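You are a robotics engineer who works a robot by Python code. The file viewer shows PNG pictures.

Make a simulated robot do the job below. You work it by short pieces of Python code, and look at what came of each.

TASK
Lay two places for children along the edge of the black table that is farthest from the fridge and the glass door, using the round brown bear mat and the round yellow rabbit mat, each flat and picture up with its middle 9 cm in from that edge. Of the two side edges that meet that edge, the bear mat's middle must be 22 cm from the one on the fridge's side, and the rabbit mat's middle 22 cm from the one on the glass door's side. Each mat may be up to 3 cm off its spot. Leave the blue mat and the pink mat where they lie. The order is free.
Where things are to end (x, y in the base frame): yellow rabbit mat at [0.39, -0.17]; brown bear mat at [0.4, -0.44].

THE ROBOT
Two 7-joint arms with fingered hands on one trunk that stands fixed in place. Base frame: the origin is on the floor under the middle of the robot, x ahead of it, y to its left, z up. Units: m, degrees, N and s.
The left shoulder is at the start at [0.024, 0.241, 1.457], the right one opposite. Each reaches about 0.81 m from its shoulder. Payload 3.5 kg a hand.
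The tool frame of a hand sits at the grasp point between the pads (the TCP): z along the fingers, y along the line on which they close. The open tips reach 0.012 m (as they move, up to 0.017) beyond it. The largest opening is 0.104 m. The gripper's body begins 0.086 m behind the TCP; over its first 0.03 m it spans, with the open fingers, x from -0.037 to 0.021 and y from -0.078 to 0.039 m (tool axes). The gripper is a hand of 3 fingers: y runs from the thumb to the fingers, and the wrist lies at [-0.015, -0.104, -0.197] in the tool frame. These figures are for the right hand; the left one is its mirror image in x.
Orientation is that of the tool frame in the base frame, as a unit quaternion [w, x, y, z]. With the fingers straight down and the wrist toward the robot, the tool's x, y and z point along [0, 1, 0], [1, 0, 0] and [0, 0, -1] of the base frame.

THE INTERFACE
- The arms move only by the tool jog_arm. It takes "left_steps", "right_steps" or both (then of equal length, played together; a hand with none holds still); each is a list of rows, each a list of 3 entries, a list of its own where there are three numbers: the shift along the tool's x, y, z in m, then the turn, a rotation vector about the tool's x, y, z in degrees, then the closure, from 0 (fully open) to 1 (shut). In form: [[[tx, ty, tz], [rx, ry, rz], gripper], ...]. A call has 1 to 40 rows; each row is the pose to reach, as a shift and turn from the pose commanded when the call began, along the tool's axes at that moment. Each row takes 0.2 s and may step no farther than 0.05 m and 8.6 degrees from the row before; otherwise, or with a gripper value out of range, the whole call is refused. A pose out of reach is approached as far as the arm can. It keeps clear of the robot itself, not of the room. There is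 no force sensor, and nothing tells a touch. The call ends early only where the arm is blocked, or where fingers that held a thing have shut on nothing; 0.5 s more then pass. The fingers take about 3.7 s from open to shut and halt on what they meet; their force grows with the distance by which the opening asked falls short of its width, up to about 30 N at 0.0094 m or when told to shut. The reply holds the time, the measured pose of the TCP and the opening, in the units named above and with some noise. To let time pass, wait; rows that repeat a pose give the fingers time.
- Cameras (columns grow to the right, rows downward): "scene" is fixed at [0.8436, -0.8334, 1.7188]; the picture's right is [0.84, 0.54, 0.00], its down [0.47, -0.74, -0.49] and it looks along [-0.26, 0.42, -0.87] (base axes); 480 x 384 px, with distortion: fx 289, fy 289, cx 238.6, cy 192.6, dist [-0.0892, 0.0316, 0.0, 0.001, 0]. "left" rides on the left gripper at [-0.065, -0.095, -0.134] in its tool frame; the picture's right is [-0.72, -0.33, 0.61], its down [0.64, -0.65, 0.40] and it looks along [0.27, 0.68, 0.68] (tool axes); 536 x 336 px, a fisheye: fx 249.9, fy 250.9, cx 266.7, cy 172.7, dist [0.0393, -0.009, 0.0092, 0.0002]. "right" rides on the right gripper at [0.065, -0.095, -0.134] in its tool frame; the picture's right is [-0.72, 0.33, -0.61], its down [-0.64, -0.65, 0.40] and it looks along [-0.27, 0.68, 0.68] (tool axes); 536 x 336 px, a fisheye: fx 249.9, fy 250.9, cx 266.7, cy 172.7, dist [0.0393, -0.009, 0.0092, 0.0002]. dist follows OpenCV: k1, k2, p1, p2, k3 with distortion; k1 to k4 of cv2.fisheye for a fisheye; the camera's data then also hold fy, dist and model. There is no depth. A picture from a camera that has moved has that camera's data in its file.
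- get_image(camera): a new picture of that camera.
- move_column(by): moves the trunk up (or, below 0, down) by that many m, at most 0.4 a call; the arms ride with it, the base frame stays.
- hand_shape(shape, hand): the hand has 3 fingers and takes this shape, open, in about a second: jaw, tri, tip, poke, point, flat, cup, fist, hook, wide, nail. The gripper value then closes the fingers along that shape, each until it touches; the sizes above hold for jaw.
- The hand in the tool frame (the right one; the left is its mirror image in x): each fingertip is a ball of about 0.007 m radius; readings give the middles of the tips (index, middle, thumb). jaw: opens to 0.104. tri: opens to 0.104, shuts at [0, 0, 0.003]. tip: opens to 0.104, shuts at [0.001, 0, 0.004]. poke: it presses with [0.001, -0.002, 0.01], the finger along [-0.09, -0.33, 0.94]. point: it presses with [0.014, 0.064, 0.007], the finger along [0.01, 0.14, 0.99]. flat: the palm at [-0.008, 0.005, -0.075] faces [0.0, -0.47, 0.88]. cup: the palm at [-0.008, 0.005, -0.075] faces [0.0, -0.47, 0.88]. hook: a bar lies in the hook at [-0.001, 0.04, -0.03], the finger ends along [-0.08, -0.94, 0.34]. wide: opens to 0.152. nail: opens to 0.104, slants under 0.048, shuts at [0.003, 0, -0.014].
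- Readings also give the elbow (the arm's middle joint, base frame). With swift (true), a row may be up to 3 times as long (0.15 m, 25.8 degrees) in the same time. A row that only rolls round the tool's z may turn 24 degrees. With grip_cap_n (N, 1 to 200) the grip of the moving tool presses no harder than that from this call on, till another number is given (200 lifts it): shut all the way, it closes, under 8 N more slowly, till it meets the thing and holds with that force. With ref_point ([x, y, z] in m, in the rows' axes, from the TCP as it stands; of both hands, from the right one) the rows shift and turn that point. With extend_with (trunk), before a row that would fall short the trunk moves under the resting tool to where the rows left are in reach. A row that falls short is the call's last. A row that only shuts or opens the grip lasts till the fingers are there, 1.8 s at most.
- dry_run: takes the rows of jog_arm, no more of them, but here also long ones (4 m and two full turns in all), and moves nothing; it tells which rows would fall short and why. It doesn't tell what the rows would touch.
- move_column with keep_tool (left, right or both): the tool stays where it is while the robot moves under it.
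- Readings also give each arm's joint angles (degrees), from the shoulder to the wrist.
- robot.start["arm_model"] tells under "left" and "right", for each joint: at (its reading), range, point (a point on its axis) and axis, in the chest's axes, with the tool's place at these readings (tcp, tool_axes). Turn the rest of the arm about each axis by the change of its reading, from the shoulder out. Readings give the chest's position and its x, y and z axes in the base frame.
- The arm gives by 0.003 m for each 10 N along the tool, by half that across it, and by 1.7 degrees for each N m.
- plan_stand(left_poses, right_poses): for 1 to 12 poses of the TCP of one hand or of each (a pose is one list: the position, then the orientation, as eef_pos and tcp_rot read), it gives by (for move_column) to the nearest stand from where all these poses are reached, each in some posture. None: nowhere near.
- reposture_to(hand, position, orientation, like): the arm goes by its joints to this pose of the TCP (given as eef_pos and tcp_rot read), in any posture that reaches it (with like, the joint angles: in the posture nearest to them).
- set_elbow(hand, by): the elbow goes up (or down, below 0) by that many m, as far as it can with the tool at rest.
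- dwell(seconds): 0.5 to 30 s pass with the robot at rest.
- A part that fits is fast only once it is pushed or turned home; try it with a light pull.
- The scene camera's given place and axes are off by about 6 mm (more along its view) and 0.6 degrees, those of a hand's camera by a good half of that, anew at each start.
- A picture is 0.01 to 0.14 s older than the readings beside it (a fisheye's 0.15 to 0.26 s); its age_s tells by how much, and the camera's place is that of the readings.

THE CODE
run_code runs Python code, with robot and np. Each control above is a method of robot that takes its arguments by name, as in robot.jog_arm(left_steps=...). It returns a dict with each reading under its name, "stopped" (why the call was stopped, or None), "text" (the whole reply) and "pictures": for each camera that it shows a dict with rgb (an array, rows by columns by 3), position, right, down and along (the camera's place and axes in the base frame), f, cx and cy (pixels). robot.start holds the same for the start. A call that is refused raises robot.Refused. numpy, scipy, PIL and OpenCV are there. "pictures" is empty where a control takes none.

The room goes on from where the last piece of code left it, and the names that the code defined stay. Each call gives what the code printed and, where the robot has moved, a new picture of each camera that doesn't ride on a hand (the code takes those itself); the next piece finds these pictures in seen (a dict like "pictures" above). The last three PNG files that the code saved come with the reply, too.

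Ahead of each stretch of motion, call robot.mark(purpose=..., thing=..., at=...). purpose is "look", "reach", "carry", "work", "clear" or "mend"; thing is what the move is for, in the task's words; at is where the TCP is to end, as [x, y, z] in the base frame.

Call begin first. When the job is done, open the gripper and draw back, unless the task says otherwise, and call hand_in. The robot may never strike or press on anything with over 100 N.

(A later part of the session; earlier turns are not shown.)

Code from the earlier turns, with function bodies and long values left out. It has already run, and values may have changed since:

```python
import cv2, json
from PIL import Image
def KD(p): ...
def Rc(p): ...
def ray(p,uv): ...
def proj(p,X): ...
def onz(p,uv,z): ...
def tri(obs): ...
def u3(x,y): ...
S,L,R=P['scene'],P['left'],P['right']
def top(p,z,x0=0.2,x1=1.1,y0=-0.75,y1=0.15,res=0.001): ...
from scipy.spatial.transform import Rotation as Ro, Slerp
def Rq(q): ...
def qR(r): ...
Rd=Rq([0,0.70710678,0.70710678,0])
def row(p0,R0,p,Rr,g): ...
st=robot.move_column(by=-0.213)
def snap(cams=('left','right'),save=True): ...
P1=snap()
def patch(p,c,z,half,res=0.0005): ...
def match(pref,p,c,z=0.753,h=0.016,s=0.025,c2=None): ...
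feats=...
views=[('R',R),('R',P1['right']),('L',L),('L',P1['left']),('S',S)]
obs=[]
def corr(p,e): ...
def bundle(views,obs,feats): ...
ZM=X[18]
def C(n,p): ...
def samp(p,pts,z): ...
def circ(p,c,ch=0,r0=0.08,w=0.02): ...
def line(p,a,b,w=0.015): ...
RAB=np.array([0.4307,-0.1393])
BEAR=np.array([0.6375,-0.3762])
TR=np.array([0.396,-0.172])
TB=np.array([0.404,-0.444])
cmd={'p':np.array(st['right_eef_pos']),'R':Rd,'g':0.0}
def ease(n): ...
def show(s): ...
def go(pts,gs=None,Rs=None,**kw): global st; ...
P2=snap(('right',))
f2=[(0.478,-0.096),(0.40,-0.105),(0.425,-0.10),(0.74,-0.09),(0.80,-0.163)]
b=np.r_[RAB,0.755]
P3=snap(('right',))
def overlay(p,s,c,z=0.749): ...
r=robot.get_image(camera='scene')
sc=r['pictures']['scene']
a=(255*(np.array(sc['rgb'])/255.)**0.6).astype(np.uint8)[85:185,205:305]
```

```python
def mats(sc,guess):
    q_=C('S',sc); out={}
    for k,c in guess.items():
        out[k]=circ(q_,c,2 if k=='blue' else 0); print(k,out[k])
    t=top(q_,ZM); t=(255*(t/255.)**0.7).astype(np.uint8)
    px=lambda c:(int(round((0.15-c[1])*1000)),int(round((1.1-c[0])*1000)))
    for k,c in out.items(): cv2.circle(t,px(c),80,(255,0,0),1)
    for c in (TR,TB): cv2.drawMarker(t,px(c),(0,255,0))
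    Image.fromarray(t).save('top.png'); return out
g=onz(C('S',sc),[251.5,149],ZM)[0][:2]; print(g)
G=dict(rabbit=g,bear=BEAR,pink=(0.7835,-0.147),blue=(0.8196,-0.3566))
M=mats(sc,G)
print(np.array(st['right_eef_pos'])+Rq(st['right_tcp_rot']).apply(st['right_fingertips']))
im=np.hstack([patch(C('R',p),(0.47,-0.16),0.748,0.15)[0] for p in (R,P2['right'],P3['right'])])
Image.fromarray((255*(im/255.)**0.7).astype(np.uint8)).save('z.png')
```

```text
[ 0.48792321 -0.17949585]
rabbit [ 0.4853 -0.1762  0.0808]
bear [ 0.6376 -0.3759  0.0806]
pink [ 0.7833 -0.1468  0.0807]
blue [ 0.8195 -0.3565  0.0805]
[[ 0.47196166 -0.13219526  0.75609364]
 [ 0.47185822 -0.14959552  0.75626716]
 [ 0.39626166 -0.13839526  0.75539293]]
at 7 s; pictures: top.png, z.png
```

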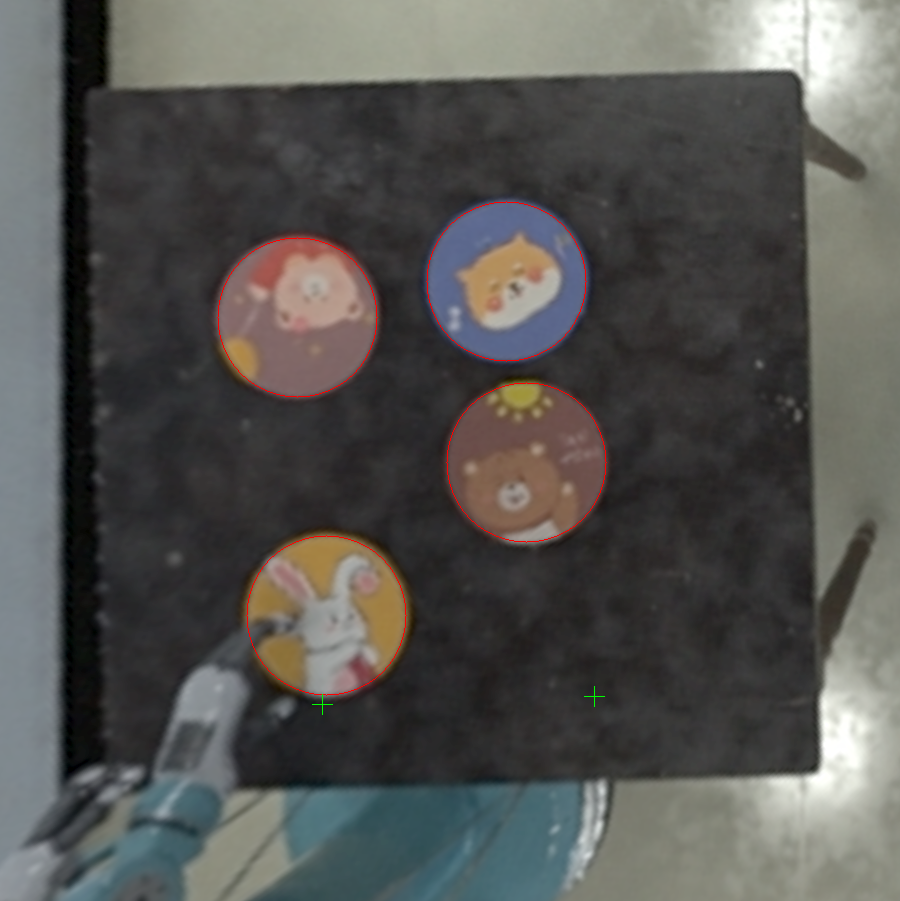

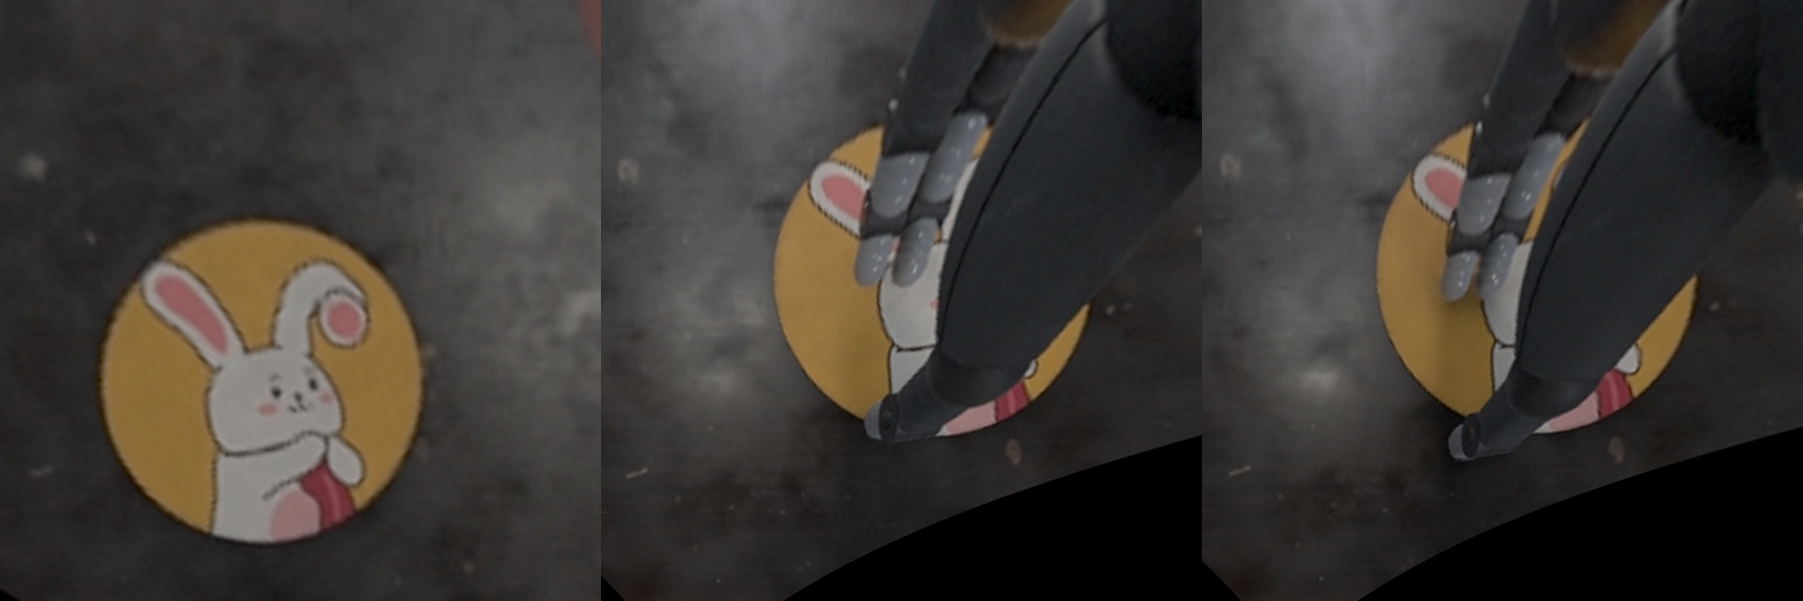

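```python
RAB=M['rabbit'][:2].copy(); ZP=0.7565
a=cmd['p'].copy(); b=np.r_[RAB-[0.003,0],ZP]
us=[0,0.08,0.33,0.67,0.92,1,1,1]; zs=[0.763,0.772,0.777,0.777,0.772,0.765,0.7595,ZP]
robot.mark(purpose='mend',thing='yellow rabbit mat',at=b.tolist())
go([np.r_[(a+(b-a)*u)[:2],z] for u,z in zip(us,zs)])
P4=snap(('right',))
G['rabbit']=RAB
M=mats(robot.get_image(camera='scene')['pictures']['scene'],G)
```

```text
stopped None t 9.3 cmd [ 0.4823 -0.1762  0.7565]
  right_eef_pos [0.4858, -0.1755, 0.7602]
  right_tcp_rot [0.002, 0.707, 0.707, 0.002]
  right_finger_gap 0.0627
  right_fingertips [[0.006, 0.0383, 0.0044], [-0.011, 0.0371, 0.0035], [-0.0002, -0.04, 0.0028]]
  right_joint angles [13.9, 14.1, -24.6, 94.6, -0.5, -62.6, 28.4]
  left_eef_pos [0.2772, -0.0006, 0.7773]
  chest position [0.0341, -0.0001, 1.2456]
  tip bottoms [0.749  0.7499 0.7502]
rabbit [ 0.4852 -0.1758  0.0809]
bear [ 0.6375 -0.3759  0.0806]
pink [ 0.7832 -0.1468  0.0808]
blue [ 0.8196 -0.3566  0.0806]
at 9 s; pictures: scene, right.png, top.png
```

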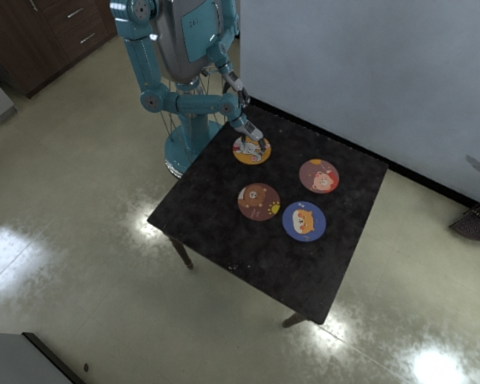

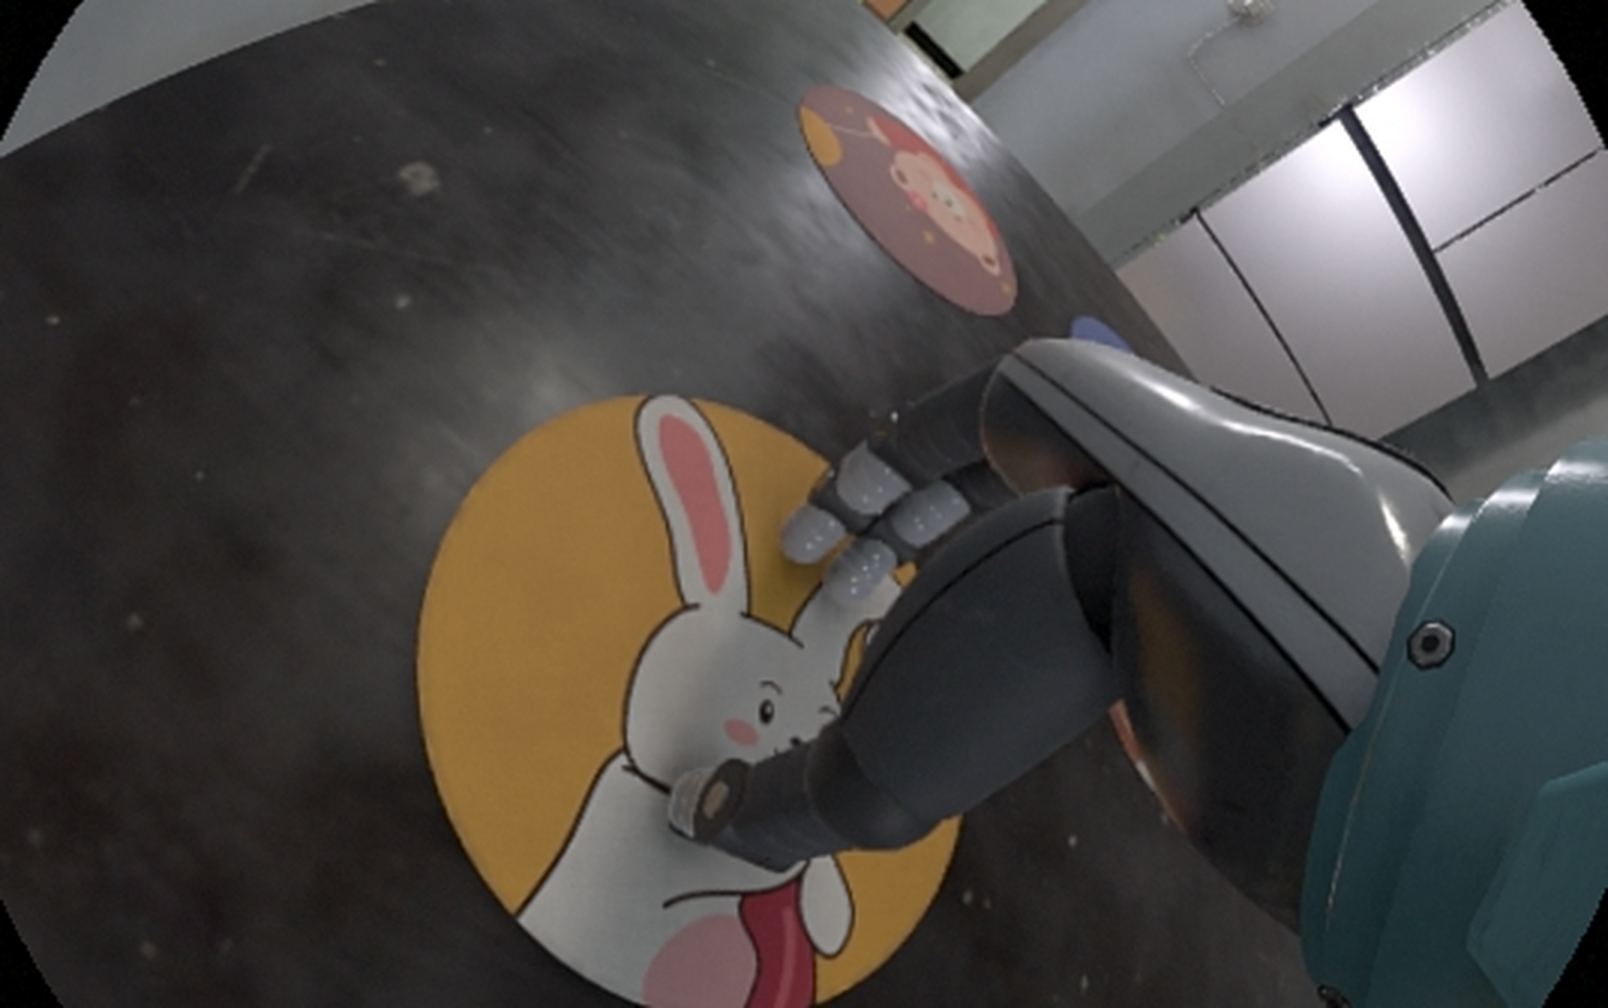

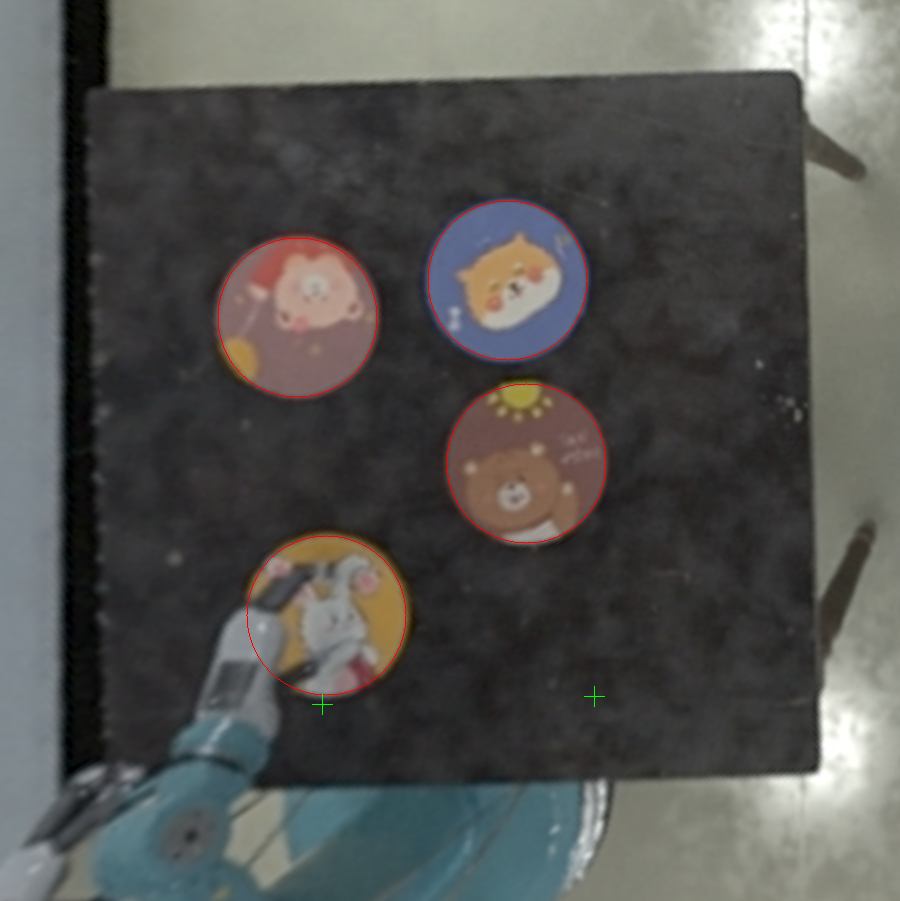

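```python
a=cmd['p'].copy(); b=a+np.r_[TR-M['rabbit'][:2],0]+[-0.002,0,0]
robot.mark(purpose='carry',thing='yellow rabbit mat',at=b.tolist())
go([a+(b-a)*u for u in ease(9)])
P5=snap(('right',),save=False)
G['rabbit']=TR
M=mats(robot.get_image(camera='scene')['pictures']['scene'],G)
```

```text
stopped None t 11.6 cmd [ 0.3911 -0.1724  0.7565]
  right_eef_pos [0.3967, -0.1704, 0.7578]
  right_tcp_rot [0.005, 0.707, 0.707, 0.007]
  right_finger_gap 0.0618
  right_fingertips [[0.006, 0.0383, 0.0044], [-0.0115, 0.0376, 0.0032], [-0.0002, -0.04, 0.0028]]
  right_joint angles [-1.9, 17.6, -25.5, 111.5, -7.4, -63.9, 33.2]
  left_eef_pos [0.2772, -0.0004, 0.7775]
  chest position [0.0356, 0.0008, 1.2436]
  tip bottoms [0.7471 0.7482 0.7473]
rabbit [ 0.4004 -0.1712  0.0793]
bear [ 0.6375 -0.376   0.0806]
pink [ 0.7832 -0.1467  0.0808]
blue [ 0.8195 -0.3566  0.0806]
at 12 s; pictures: scene, top.png
```

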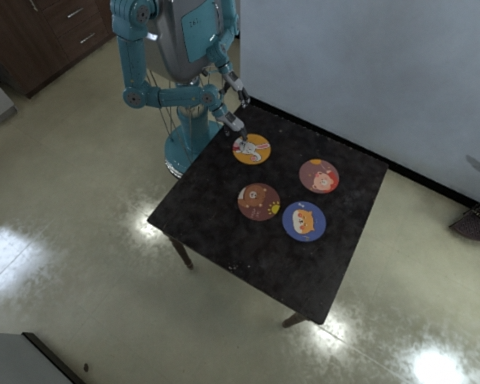

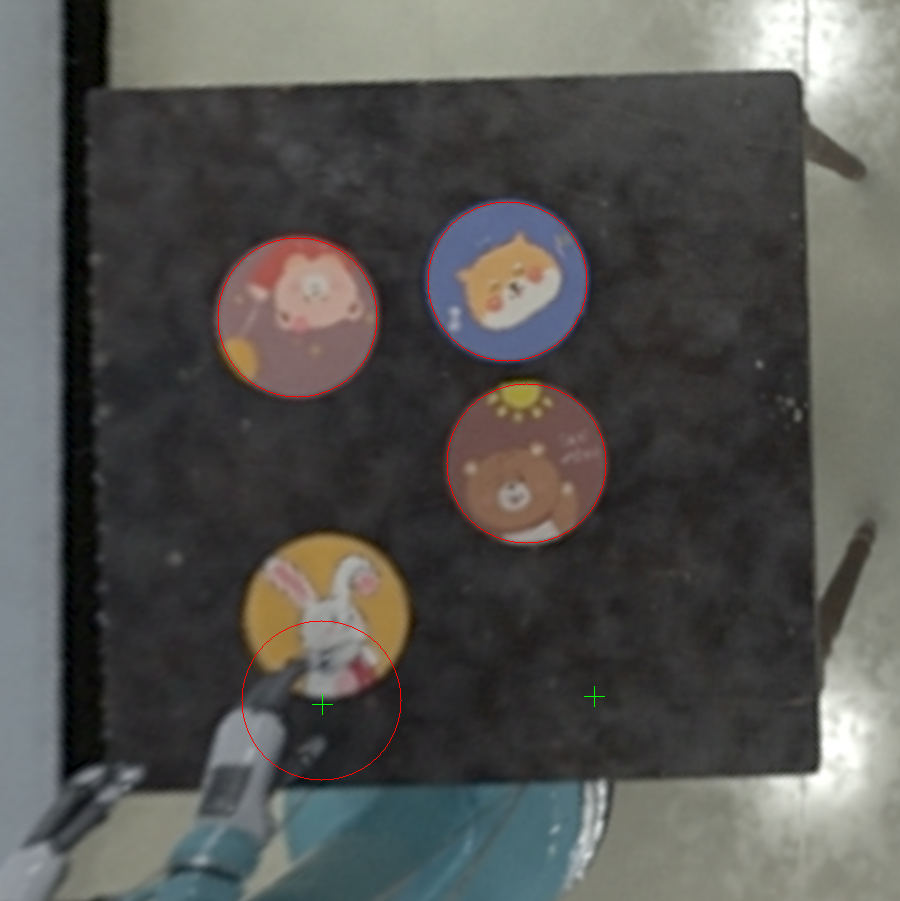

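```python
def avg(c,n=6):
    ps=[robot.get_image(camera=c)['pictures'][c] for i in range(n)]
    q=dict(ps[0]); q['rgb']=np.mean([np.array(p['rgb'],float) for p in ps],0)
    for k in ['position','right','down','along']: q[k]=np.mean([p[k] for p in ps],0)
    return q
def crop(p,x0,y0,x1,y1,s,name,gam=0.6):
    a=np.array(p['rgb'],float)[y0:y1,x0:x1]; a=cv2.resize(a,None,fx=s,fy=s,interpolation=cv2.INTER_CUBIC)
    Image.fromarray((255*(np.clip(a,0,255)/255.)**gam).astype(np.uint8)).save(name)
P6={c:avg(c) for c in ('left','right')}
crop(P6['left'],0,0,536,336,3,'left.png'); crop(P6['right'],0,0,536,336,3,'right.png')
crop(P6['left'],200,110,350,325,6,'z.png')
```

```text
at 12 s; pictures: left.png, right.png, z.png
```

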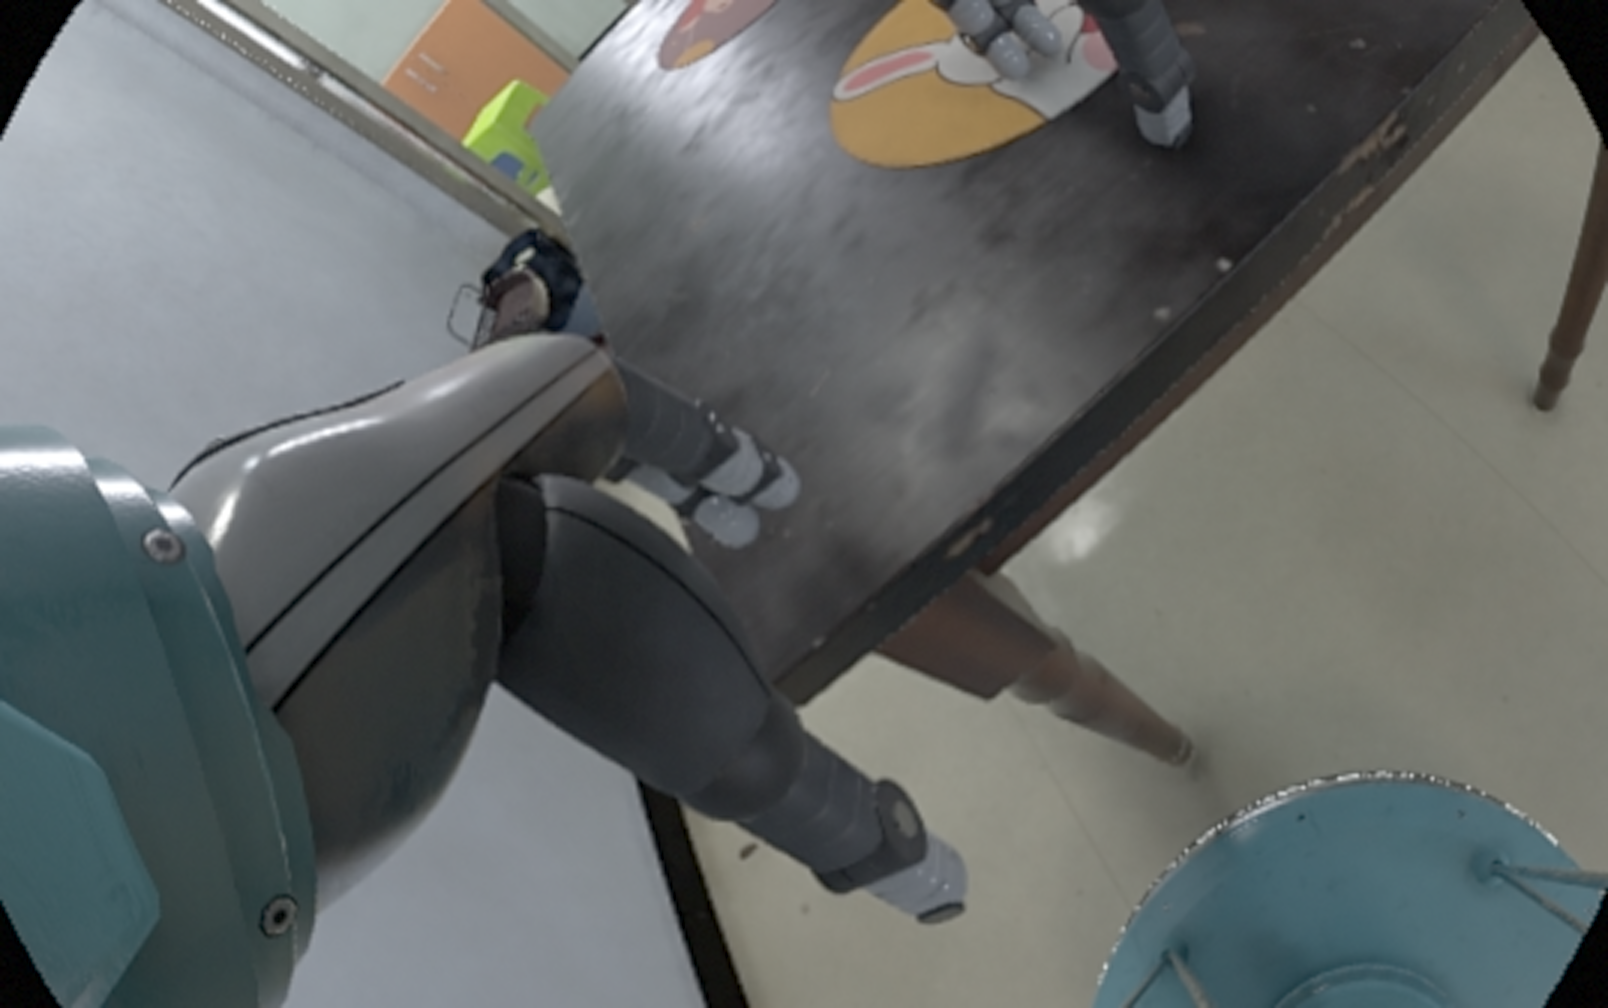

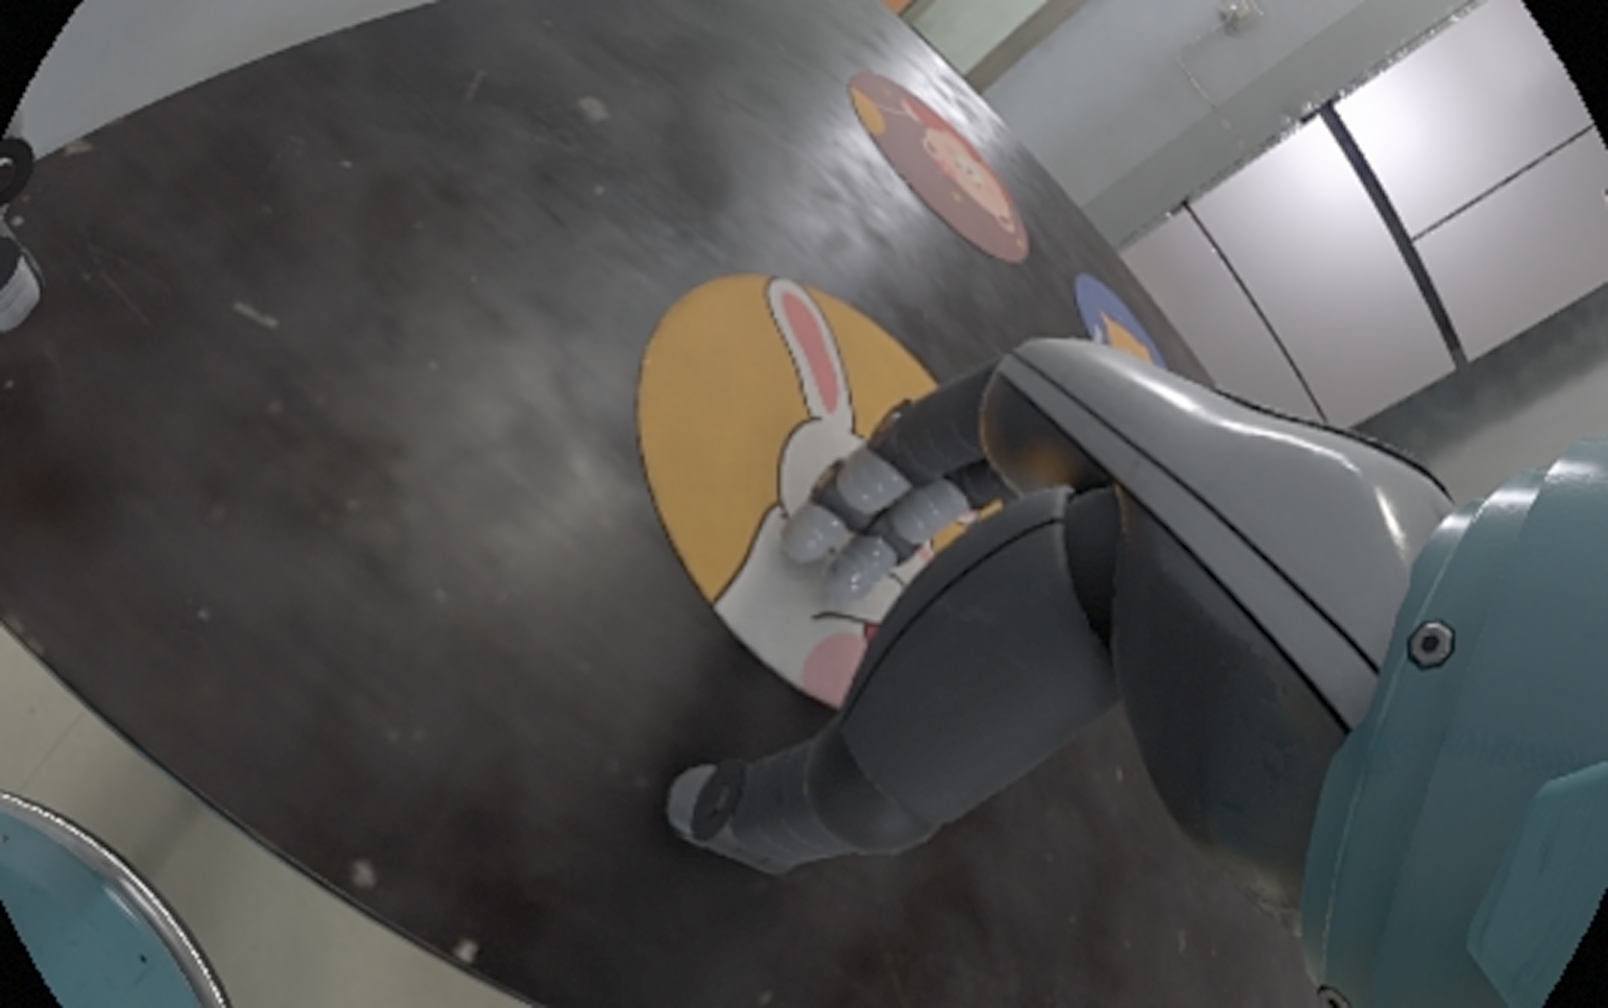

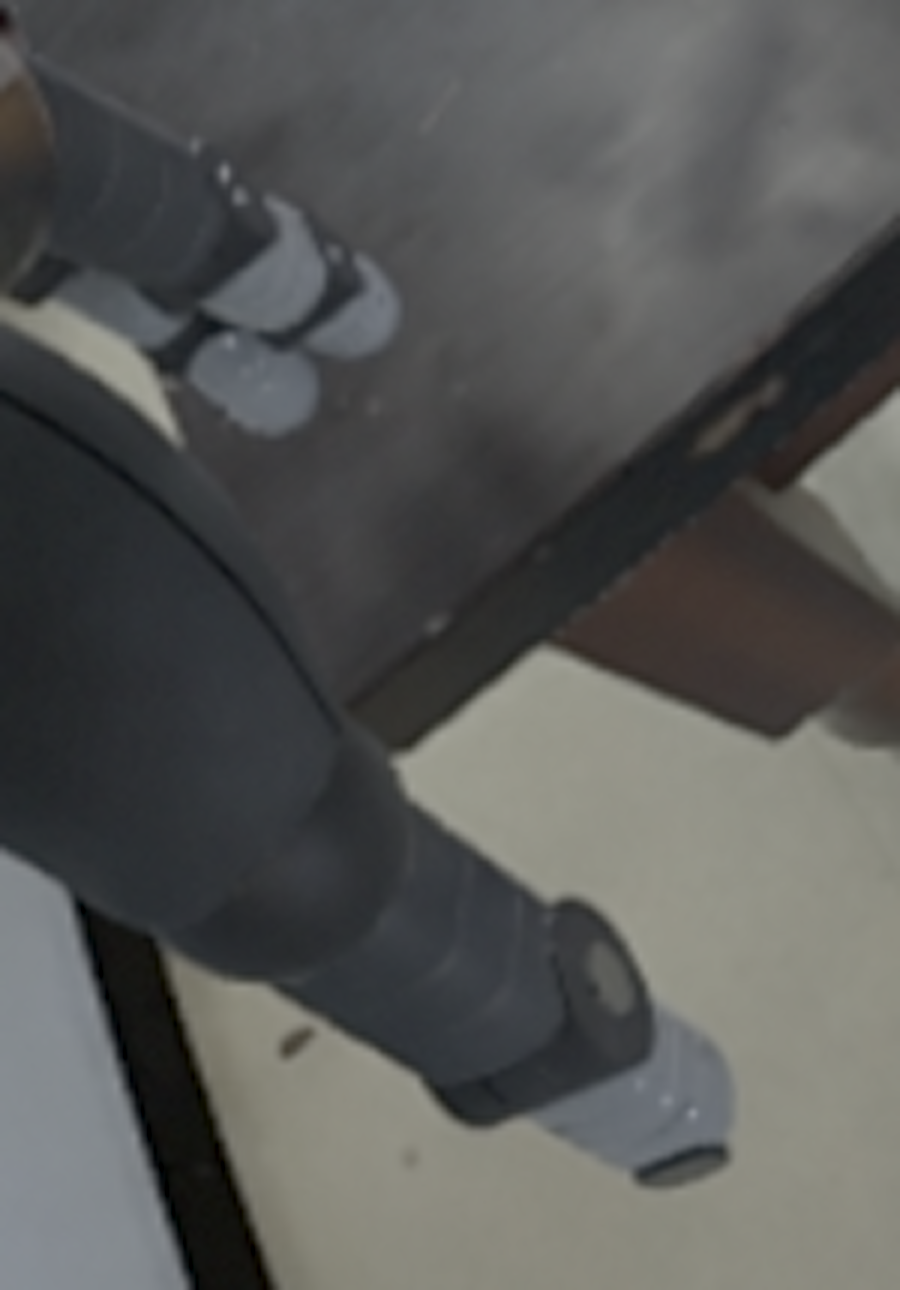

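```python
crop(P6['left'],270,0,420,70,10,'z.png')
for nm,p,n in [('P2',P2['right'],'R'),('P3',P3['right'],'R'),('P4',P4['right'],'R'),('P6',P6['right'],'R'),('P6l',P6['left'],'L')]:
    c=circ(C(n,p),RAB,w=0.008); h=C(n,p)['position'][2]-ZM
    print(nm,c,'z if r=.08:',ZM+h*(1-0.08/c[2]))
c=circ(C('L',P1['left']),(0.4307,-0.1393),w=0.008);print(c)
crop(P4['right'],130,200,230,336,9,'z2.png',0.5)
```

```text
P2 [ 0.4841 -0.1773  0.0805] z if r=.08: 0.7463458120749612
P3 [ 0.4866 -0.1786  0.0812] z if r=.08: 0.7475095266399854
P4 [ 0.4854 -0.1777  0.0809] z if r=.08: 0.7469865813456366
P6 [ 0.4837 -0.1773  0.0804] z if r=.08: 0.7460658801553142
P6l [ 0.4818 -0.1769  0.0805] z if r=.08: 0.746385396470331
[ 0.431  -0.1397  0.0801]
at 12 s; pictures: z.png, z2.png
```

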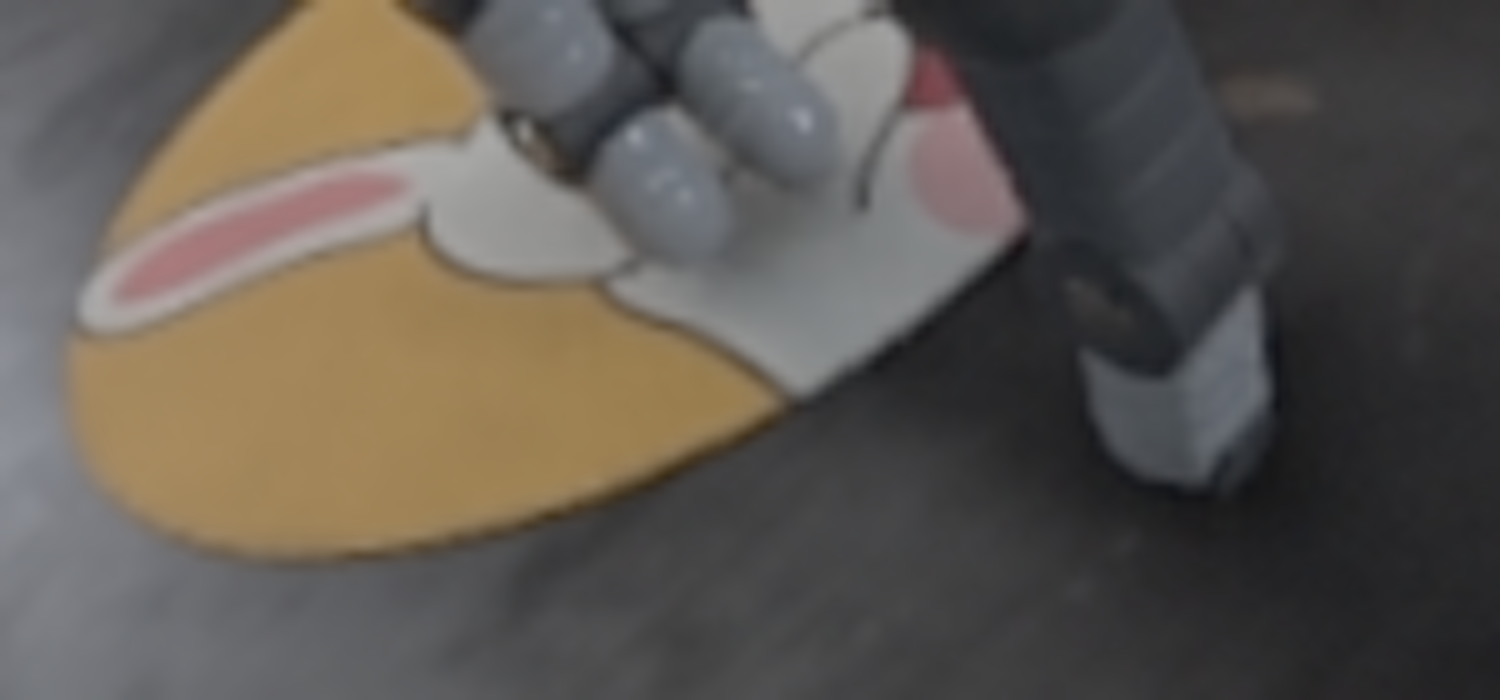

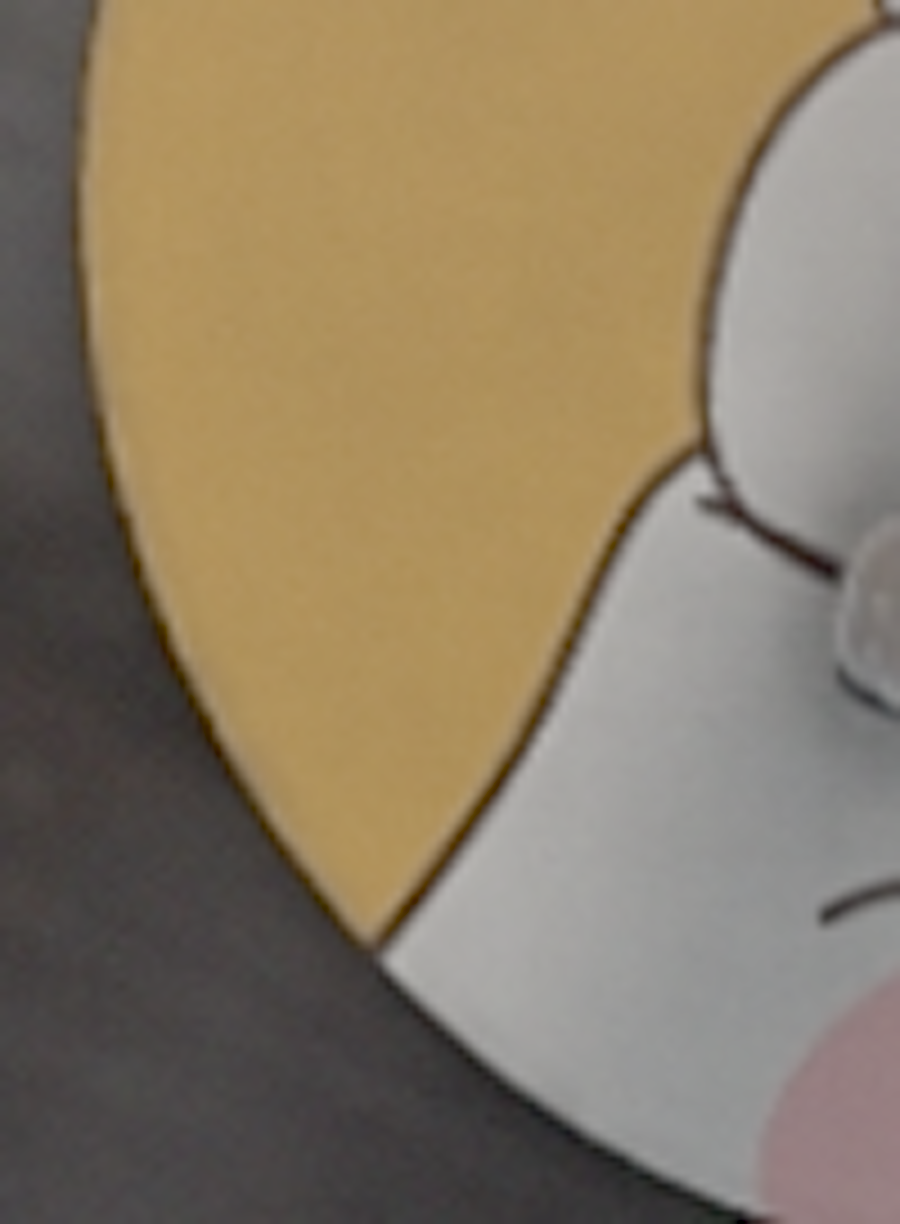

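```python
ZT=0.7465
RAB=np.array([0.485,-0.1765])
def Ry(deg): return Ro.from_euler('z',deg,degrees=True)*Rd
R1=Ry(35)
con=np.r_[RAB+[-0.012,0],0]
b=con-R1.apply([0.003,0.105,0]); b[2]=0.782
a=cmd['p'].copy()
end=b+np.r_[TR-RAB,0]; end[2]=0.725
print(robot.dry_run(right_steps=[row(a,Rd,a+[0,0,.02],Rd,0),row(a,Rd,b,R1,0),row(a,Rd,[*b[:2],0.725],R1,0),row(a,Rd,end,R1,0)])['text'])
us=[0,0.08,0.26,0.5,0.74,0.92,1]; zs=[0.766,0.776,0.782,0.785,0.785,0.783,0.782]
robot.mark(purpose='mend',thing='yellow rabbit mat',at=b.tolist())
go([np.r_[(a+(b-a)*u)[:2],z] for u,z in zip(us,zs)],Rs=[Ry(35*u) for u in us],gs=[0.4,0.38,0.33,0.28,0.23,0.18,0.13])
st=robot.hand_shape(shape='flat',hand='right'); cmd['g']=0.0; show(st)
P7=snap(('right',))
```

```text
every row is in reach
right fingertips at the last pose, as now bent (base frame): [[0.329, -0.208, 0.719], [0.338, -0.221, 0.719], [0.268, -0.257, 0.72]]
stopped None t 13.4 cmd [ 0.3887 -0.2392  0.782 ]
  right_eef_pos [0.3908, -0.2394, 0.7805]
  right_tcp_rot [0.0, 0.461, 0.887, 0.001]
  right_finger_gap 0.0903
  right_fingertips [[0.0058, 0.0536, 0.0041], [-0.0103, 0.052, 0.004], [-0.0005, -0.0534, 0.0038]]
  right_joint angles [4.4, 46.9, -27.8, 110.9, 40.4, -47.6, -1.3]
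  left_eef_pos [0.2774, -0.0005, 0.7773]
  chest position [0.0359, 0.0006, 1.2436]
  tip bottoms [0.7695 0.7696 0.7696]
stopped None t 14.3 cmd [ 0.3887 -0.2392  0.782 ]
  right_eef_pos [0.3909, -0.2393, 0.7805]
  right_tcp_rot [0.0, 0.462, 0.887, 0.001]
  right_finger_gap 0.0
  right_fingertips [[0.0108, 0.0955, -0.0236], [-0.0109, 0.1002, -0.014], [0.049, 0.0514, -0.0451]]
  right_joint angles [4.3, 46.8, -27.8, 110.9, 40.3, -47.7, -1.2]
  left_eef_pos [0.2775, -0.0006, 0.7774]
  chest position [0.036, 0.0006, 1.2436]
  tip bottoms [0.7973 0.7877 0.8187]
at 14 s; pictures: scene, right.png
```

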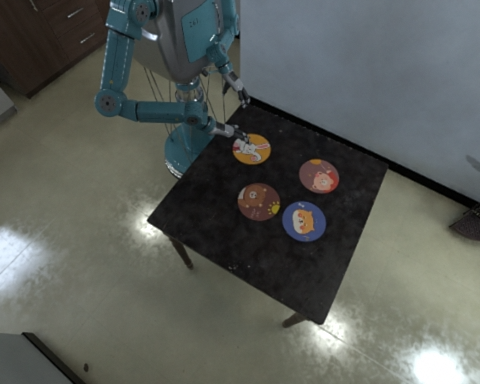

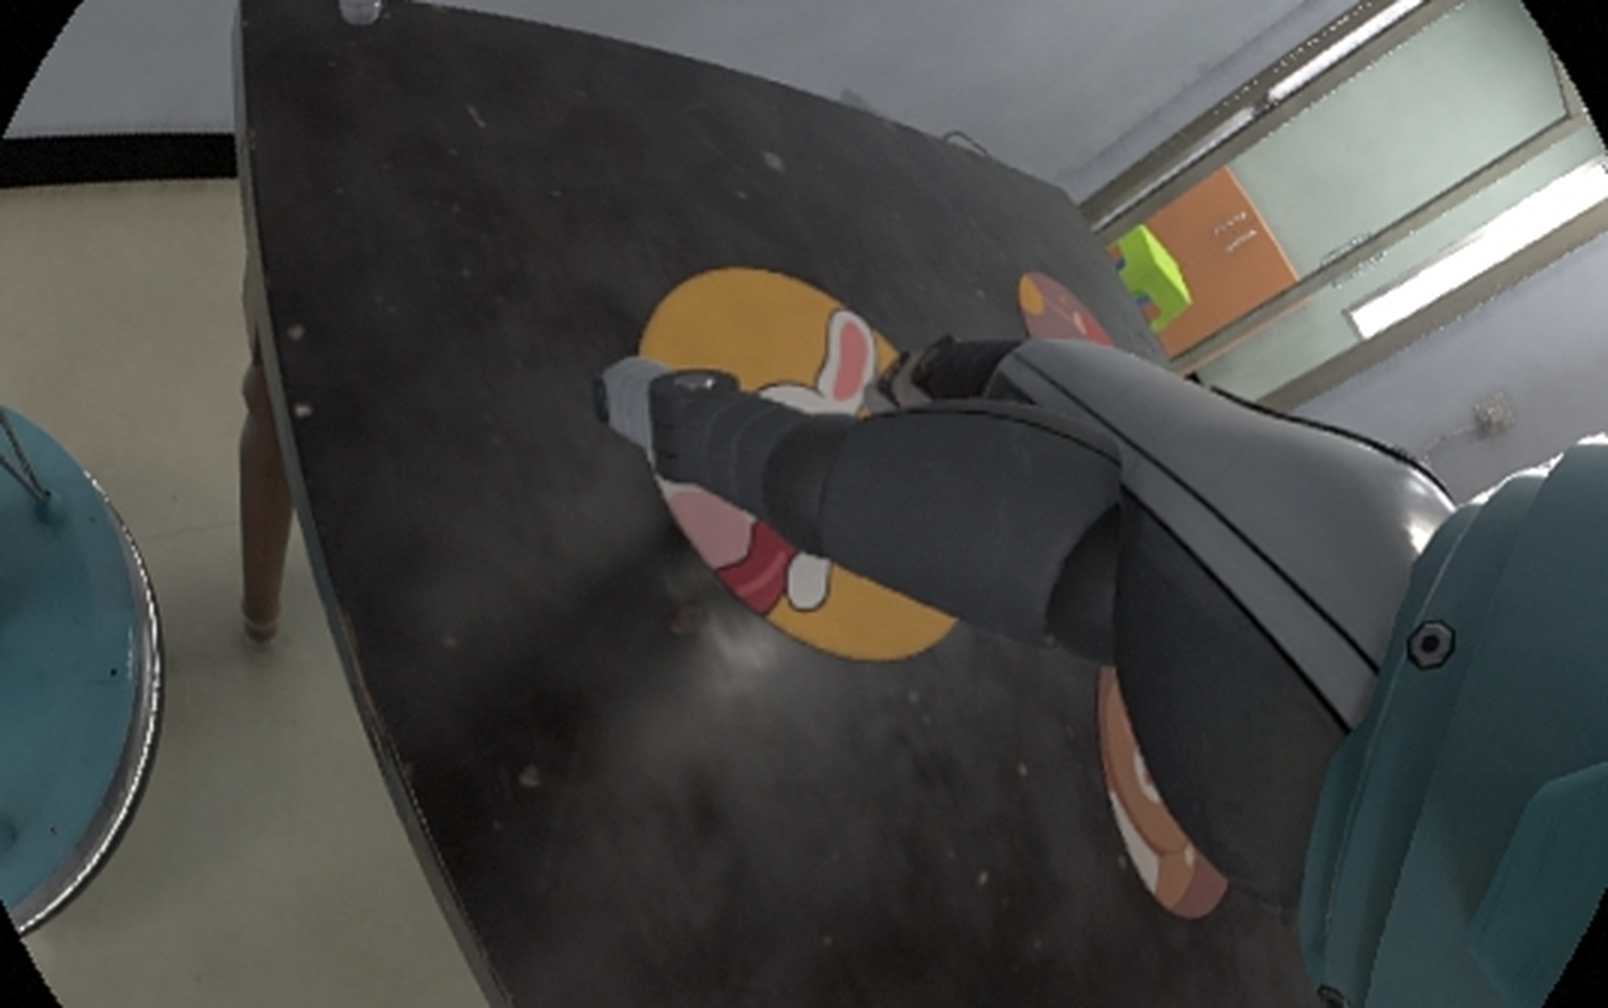

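```python
G['rabbit']=RAB
M=mats(robot.get_image(camera='scene')['pictures']['scene'],G)
a=cmd['p'].copy()
b=np.r_[RAB+[-0.015,0],0]-R1.apply([-0.009,0.102,0]); b[2]=0.732
robot.mark(purpose='reach',thing='yellow rabbit mat',at=b.tolist())
go([np.r_[(a+(b-a)*v)[:2],(a+(b-a)*u)[2]] for u,v in zip([0.15,0.42,0.66,0.82,0.93,1],[.2,.6,.9,1,1,1])])
P8=snap()
```

```text
rabbit [ 0.4845 -0.1762  0.0807]
bear [ 0.6376 -0.376   0.0806]
pink [ 0.7833 -0.1468  0.0807]
blue [ 0.8195 -0.3566  0.0806]
stopped None t 16.0 cmd [ 0.3813 -0.2276  0.732 ]
  right_eef_pos [0.3828, -0.227, 0.7305]
  right_tcp_rot [0.004, 0.462, 0.887, 0.005]
  right_finger_gap 0.0962
  right_fingertips [[0.0122, 0.0958, -0.0248], [-0.011, 0.1072, -0.0204], [0.0397, 0.0559, -0.0476]]
  right_joint angles [3.2, 41.7, -31.0, 102.9, 36.5, -40.6, -4.1]
  left_eef_pos [0.2773, -0.0005, 0.7773]
  chest position [0.0357, 0.0006, 1.2436]
  tip bottoms [0.7495 0.7453 0.7717]
at 16 s; pictures: scene, top.png, left.png, right.png
```

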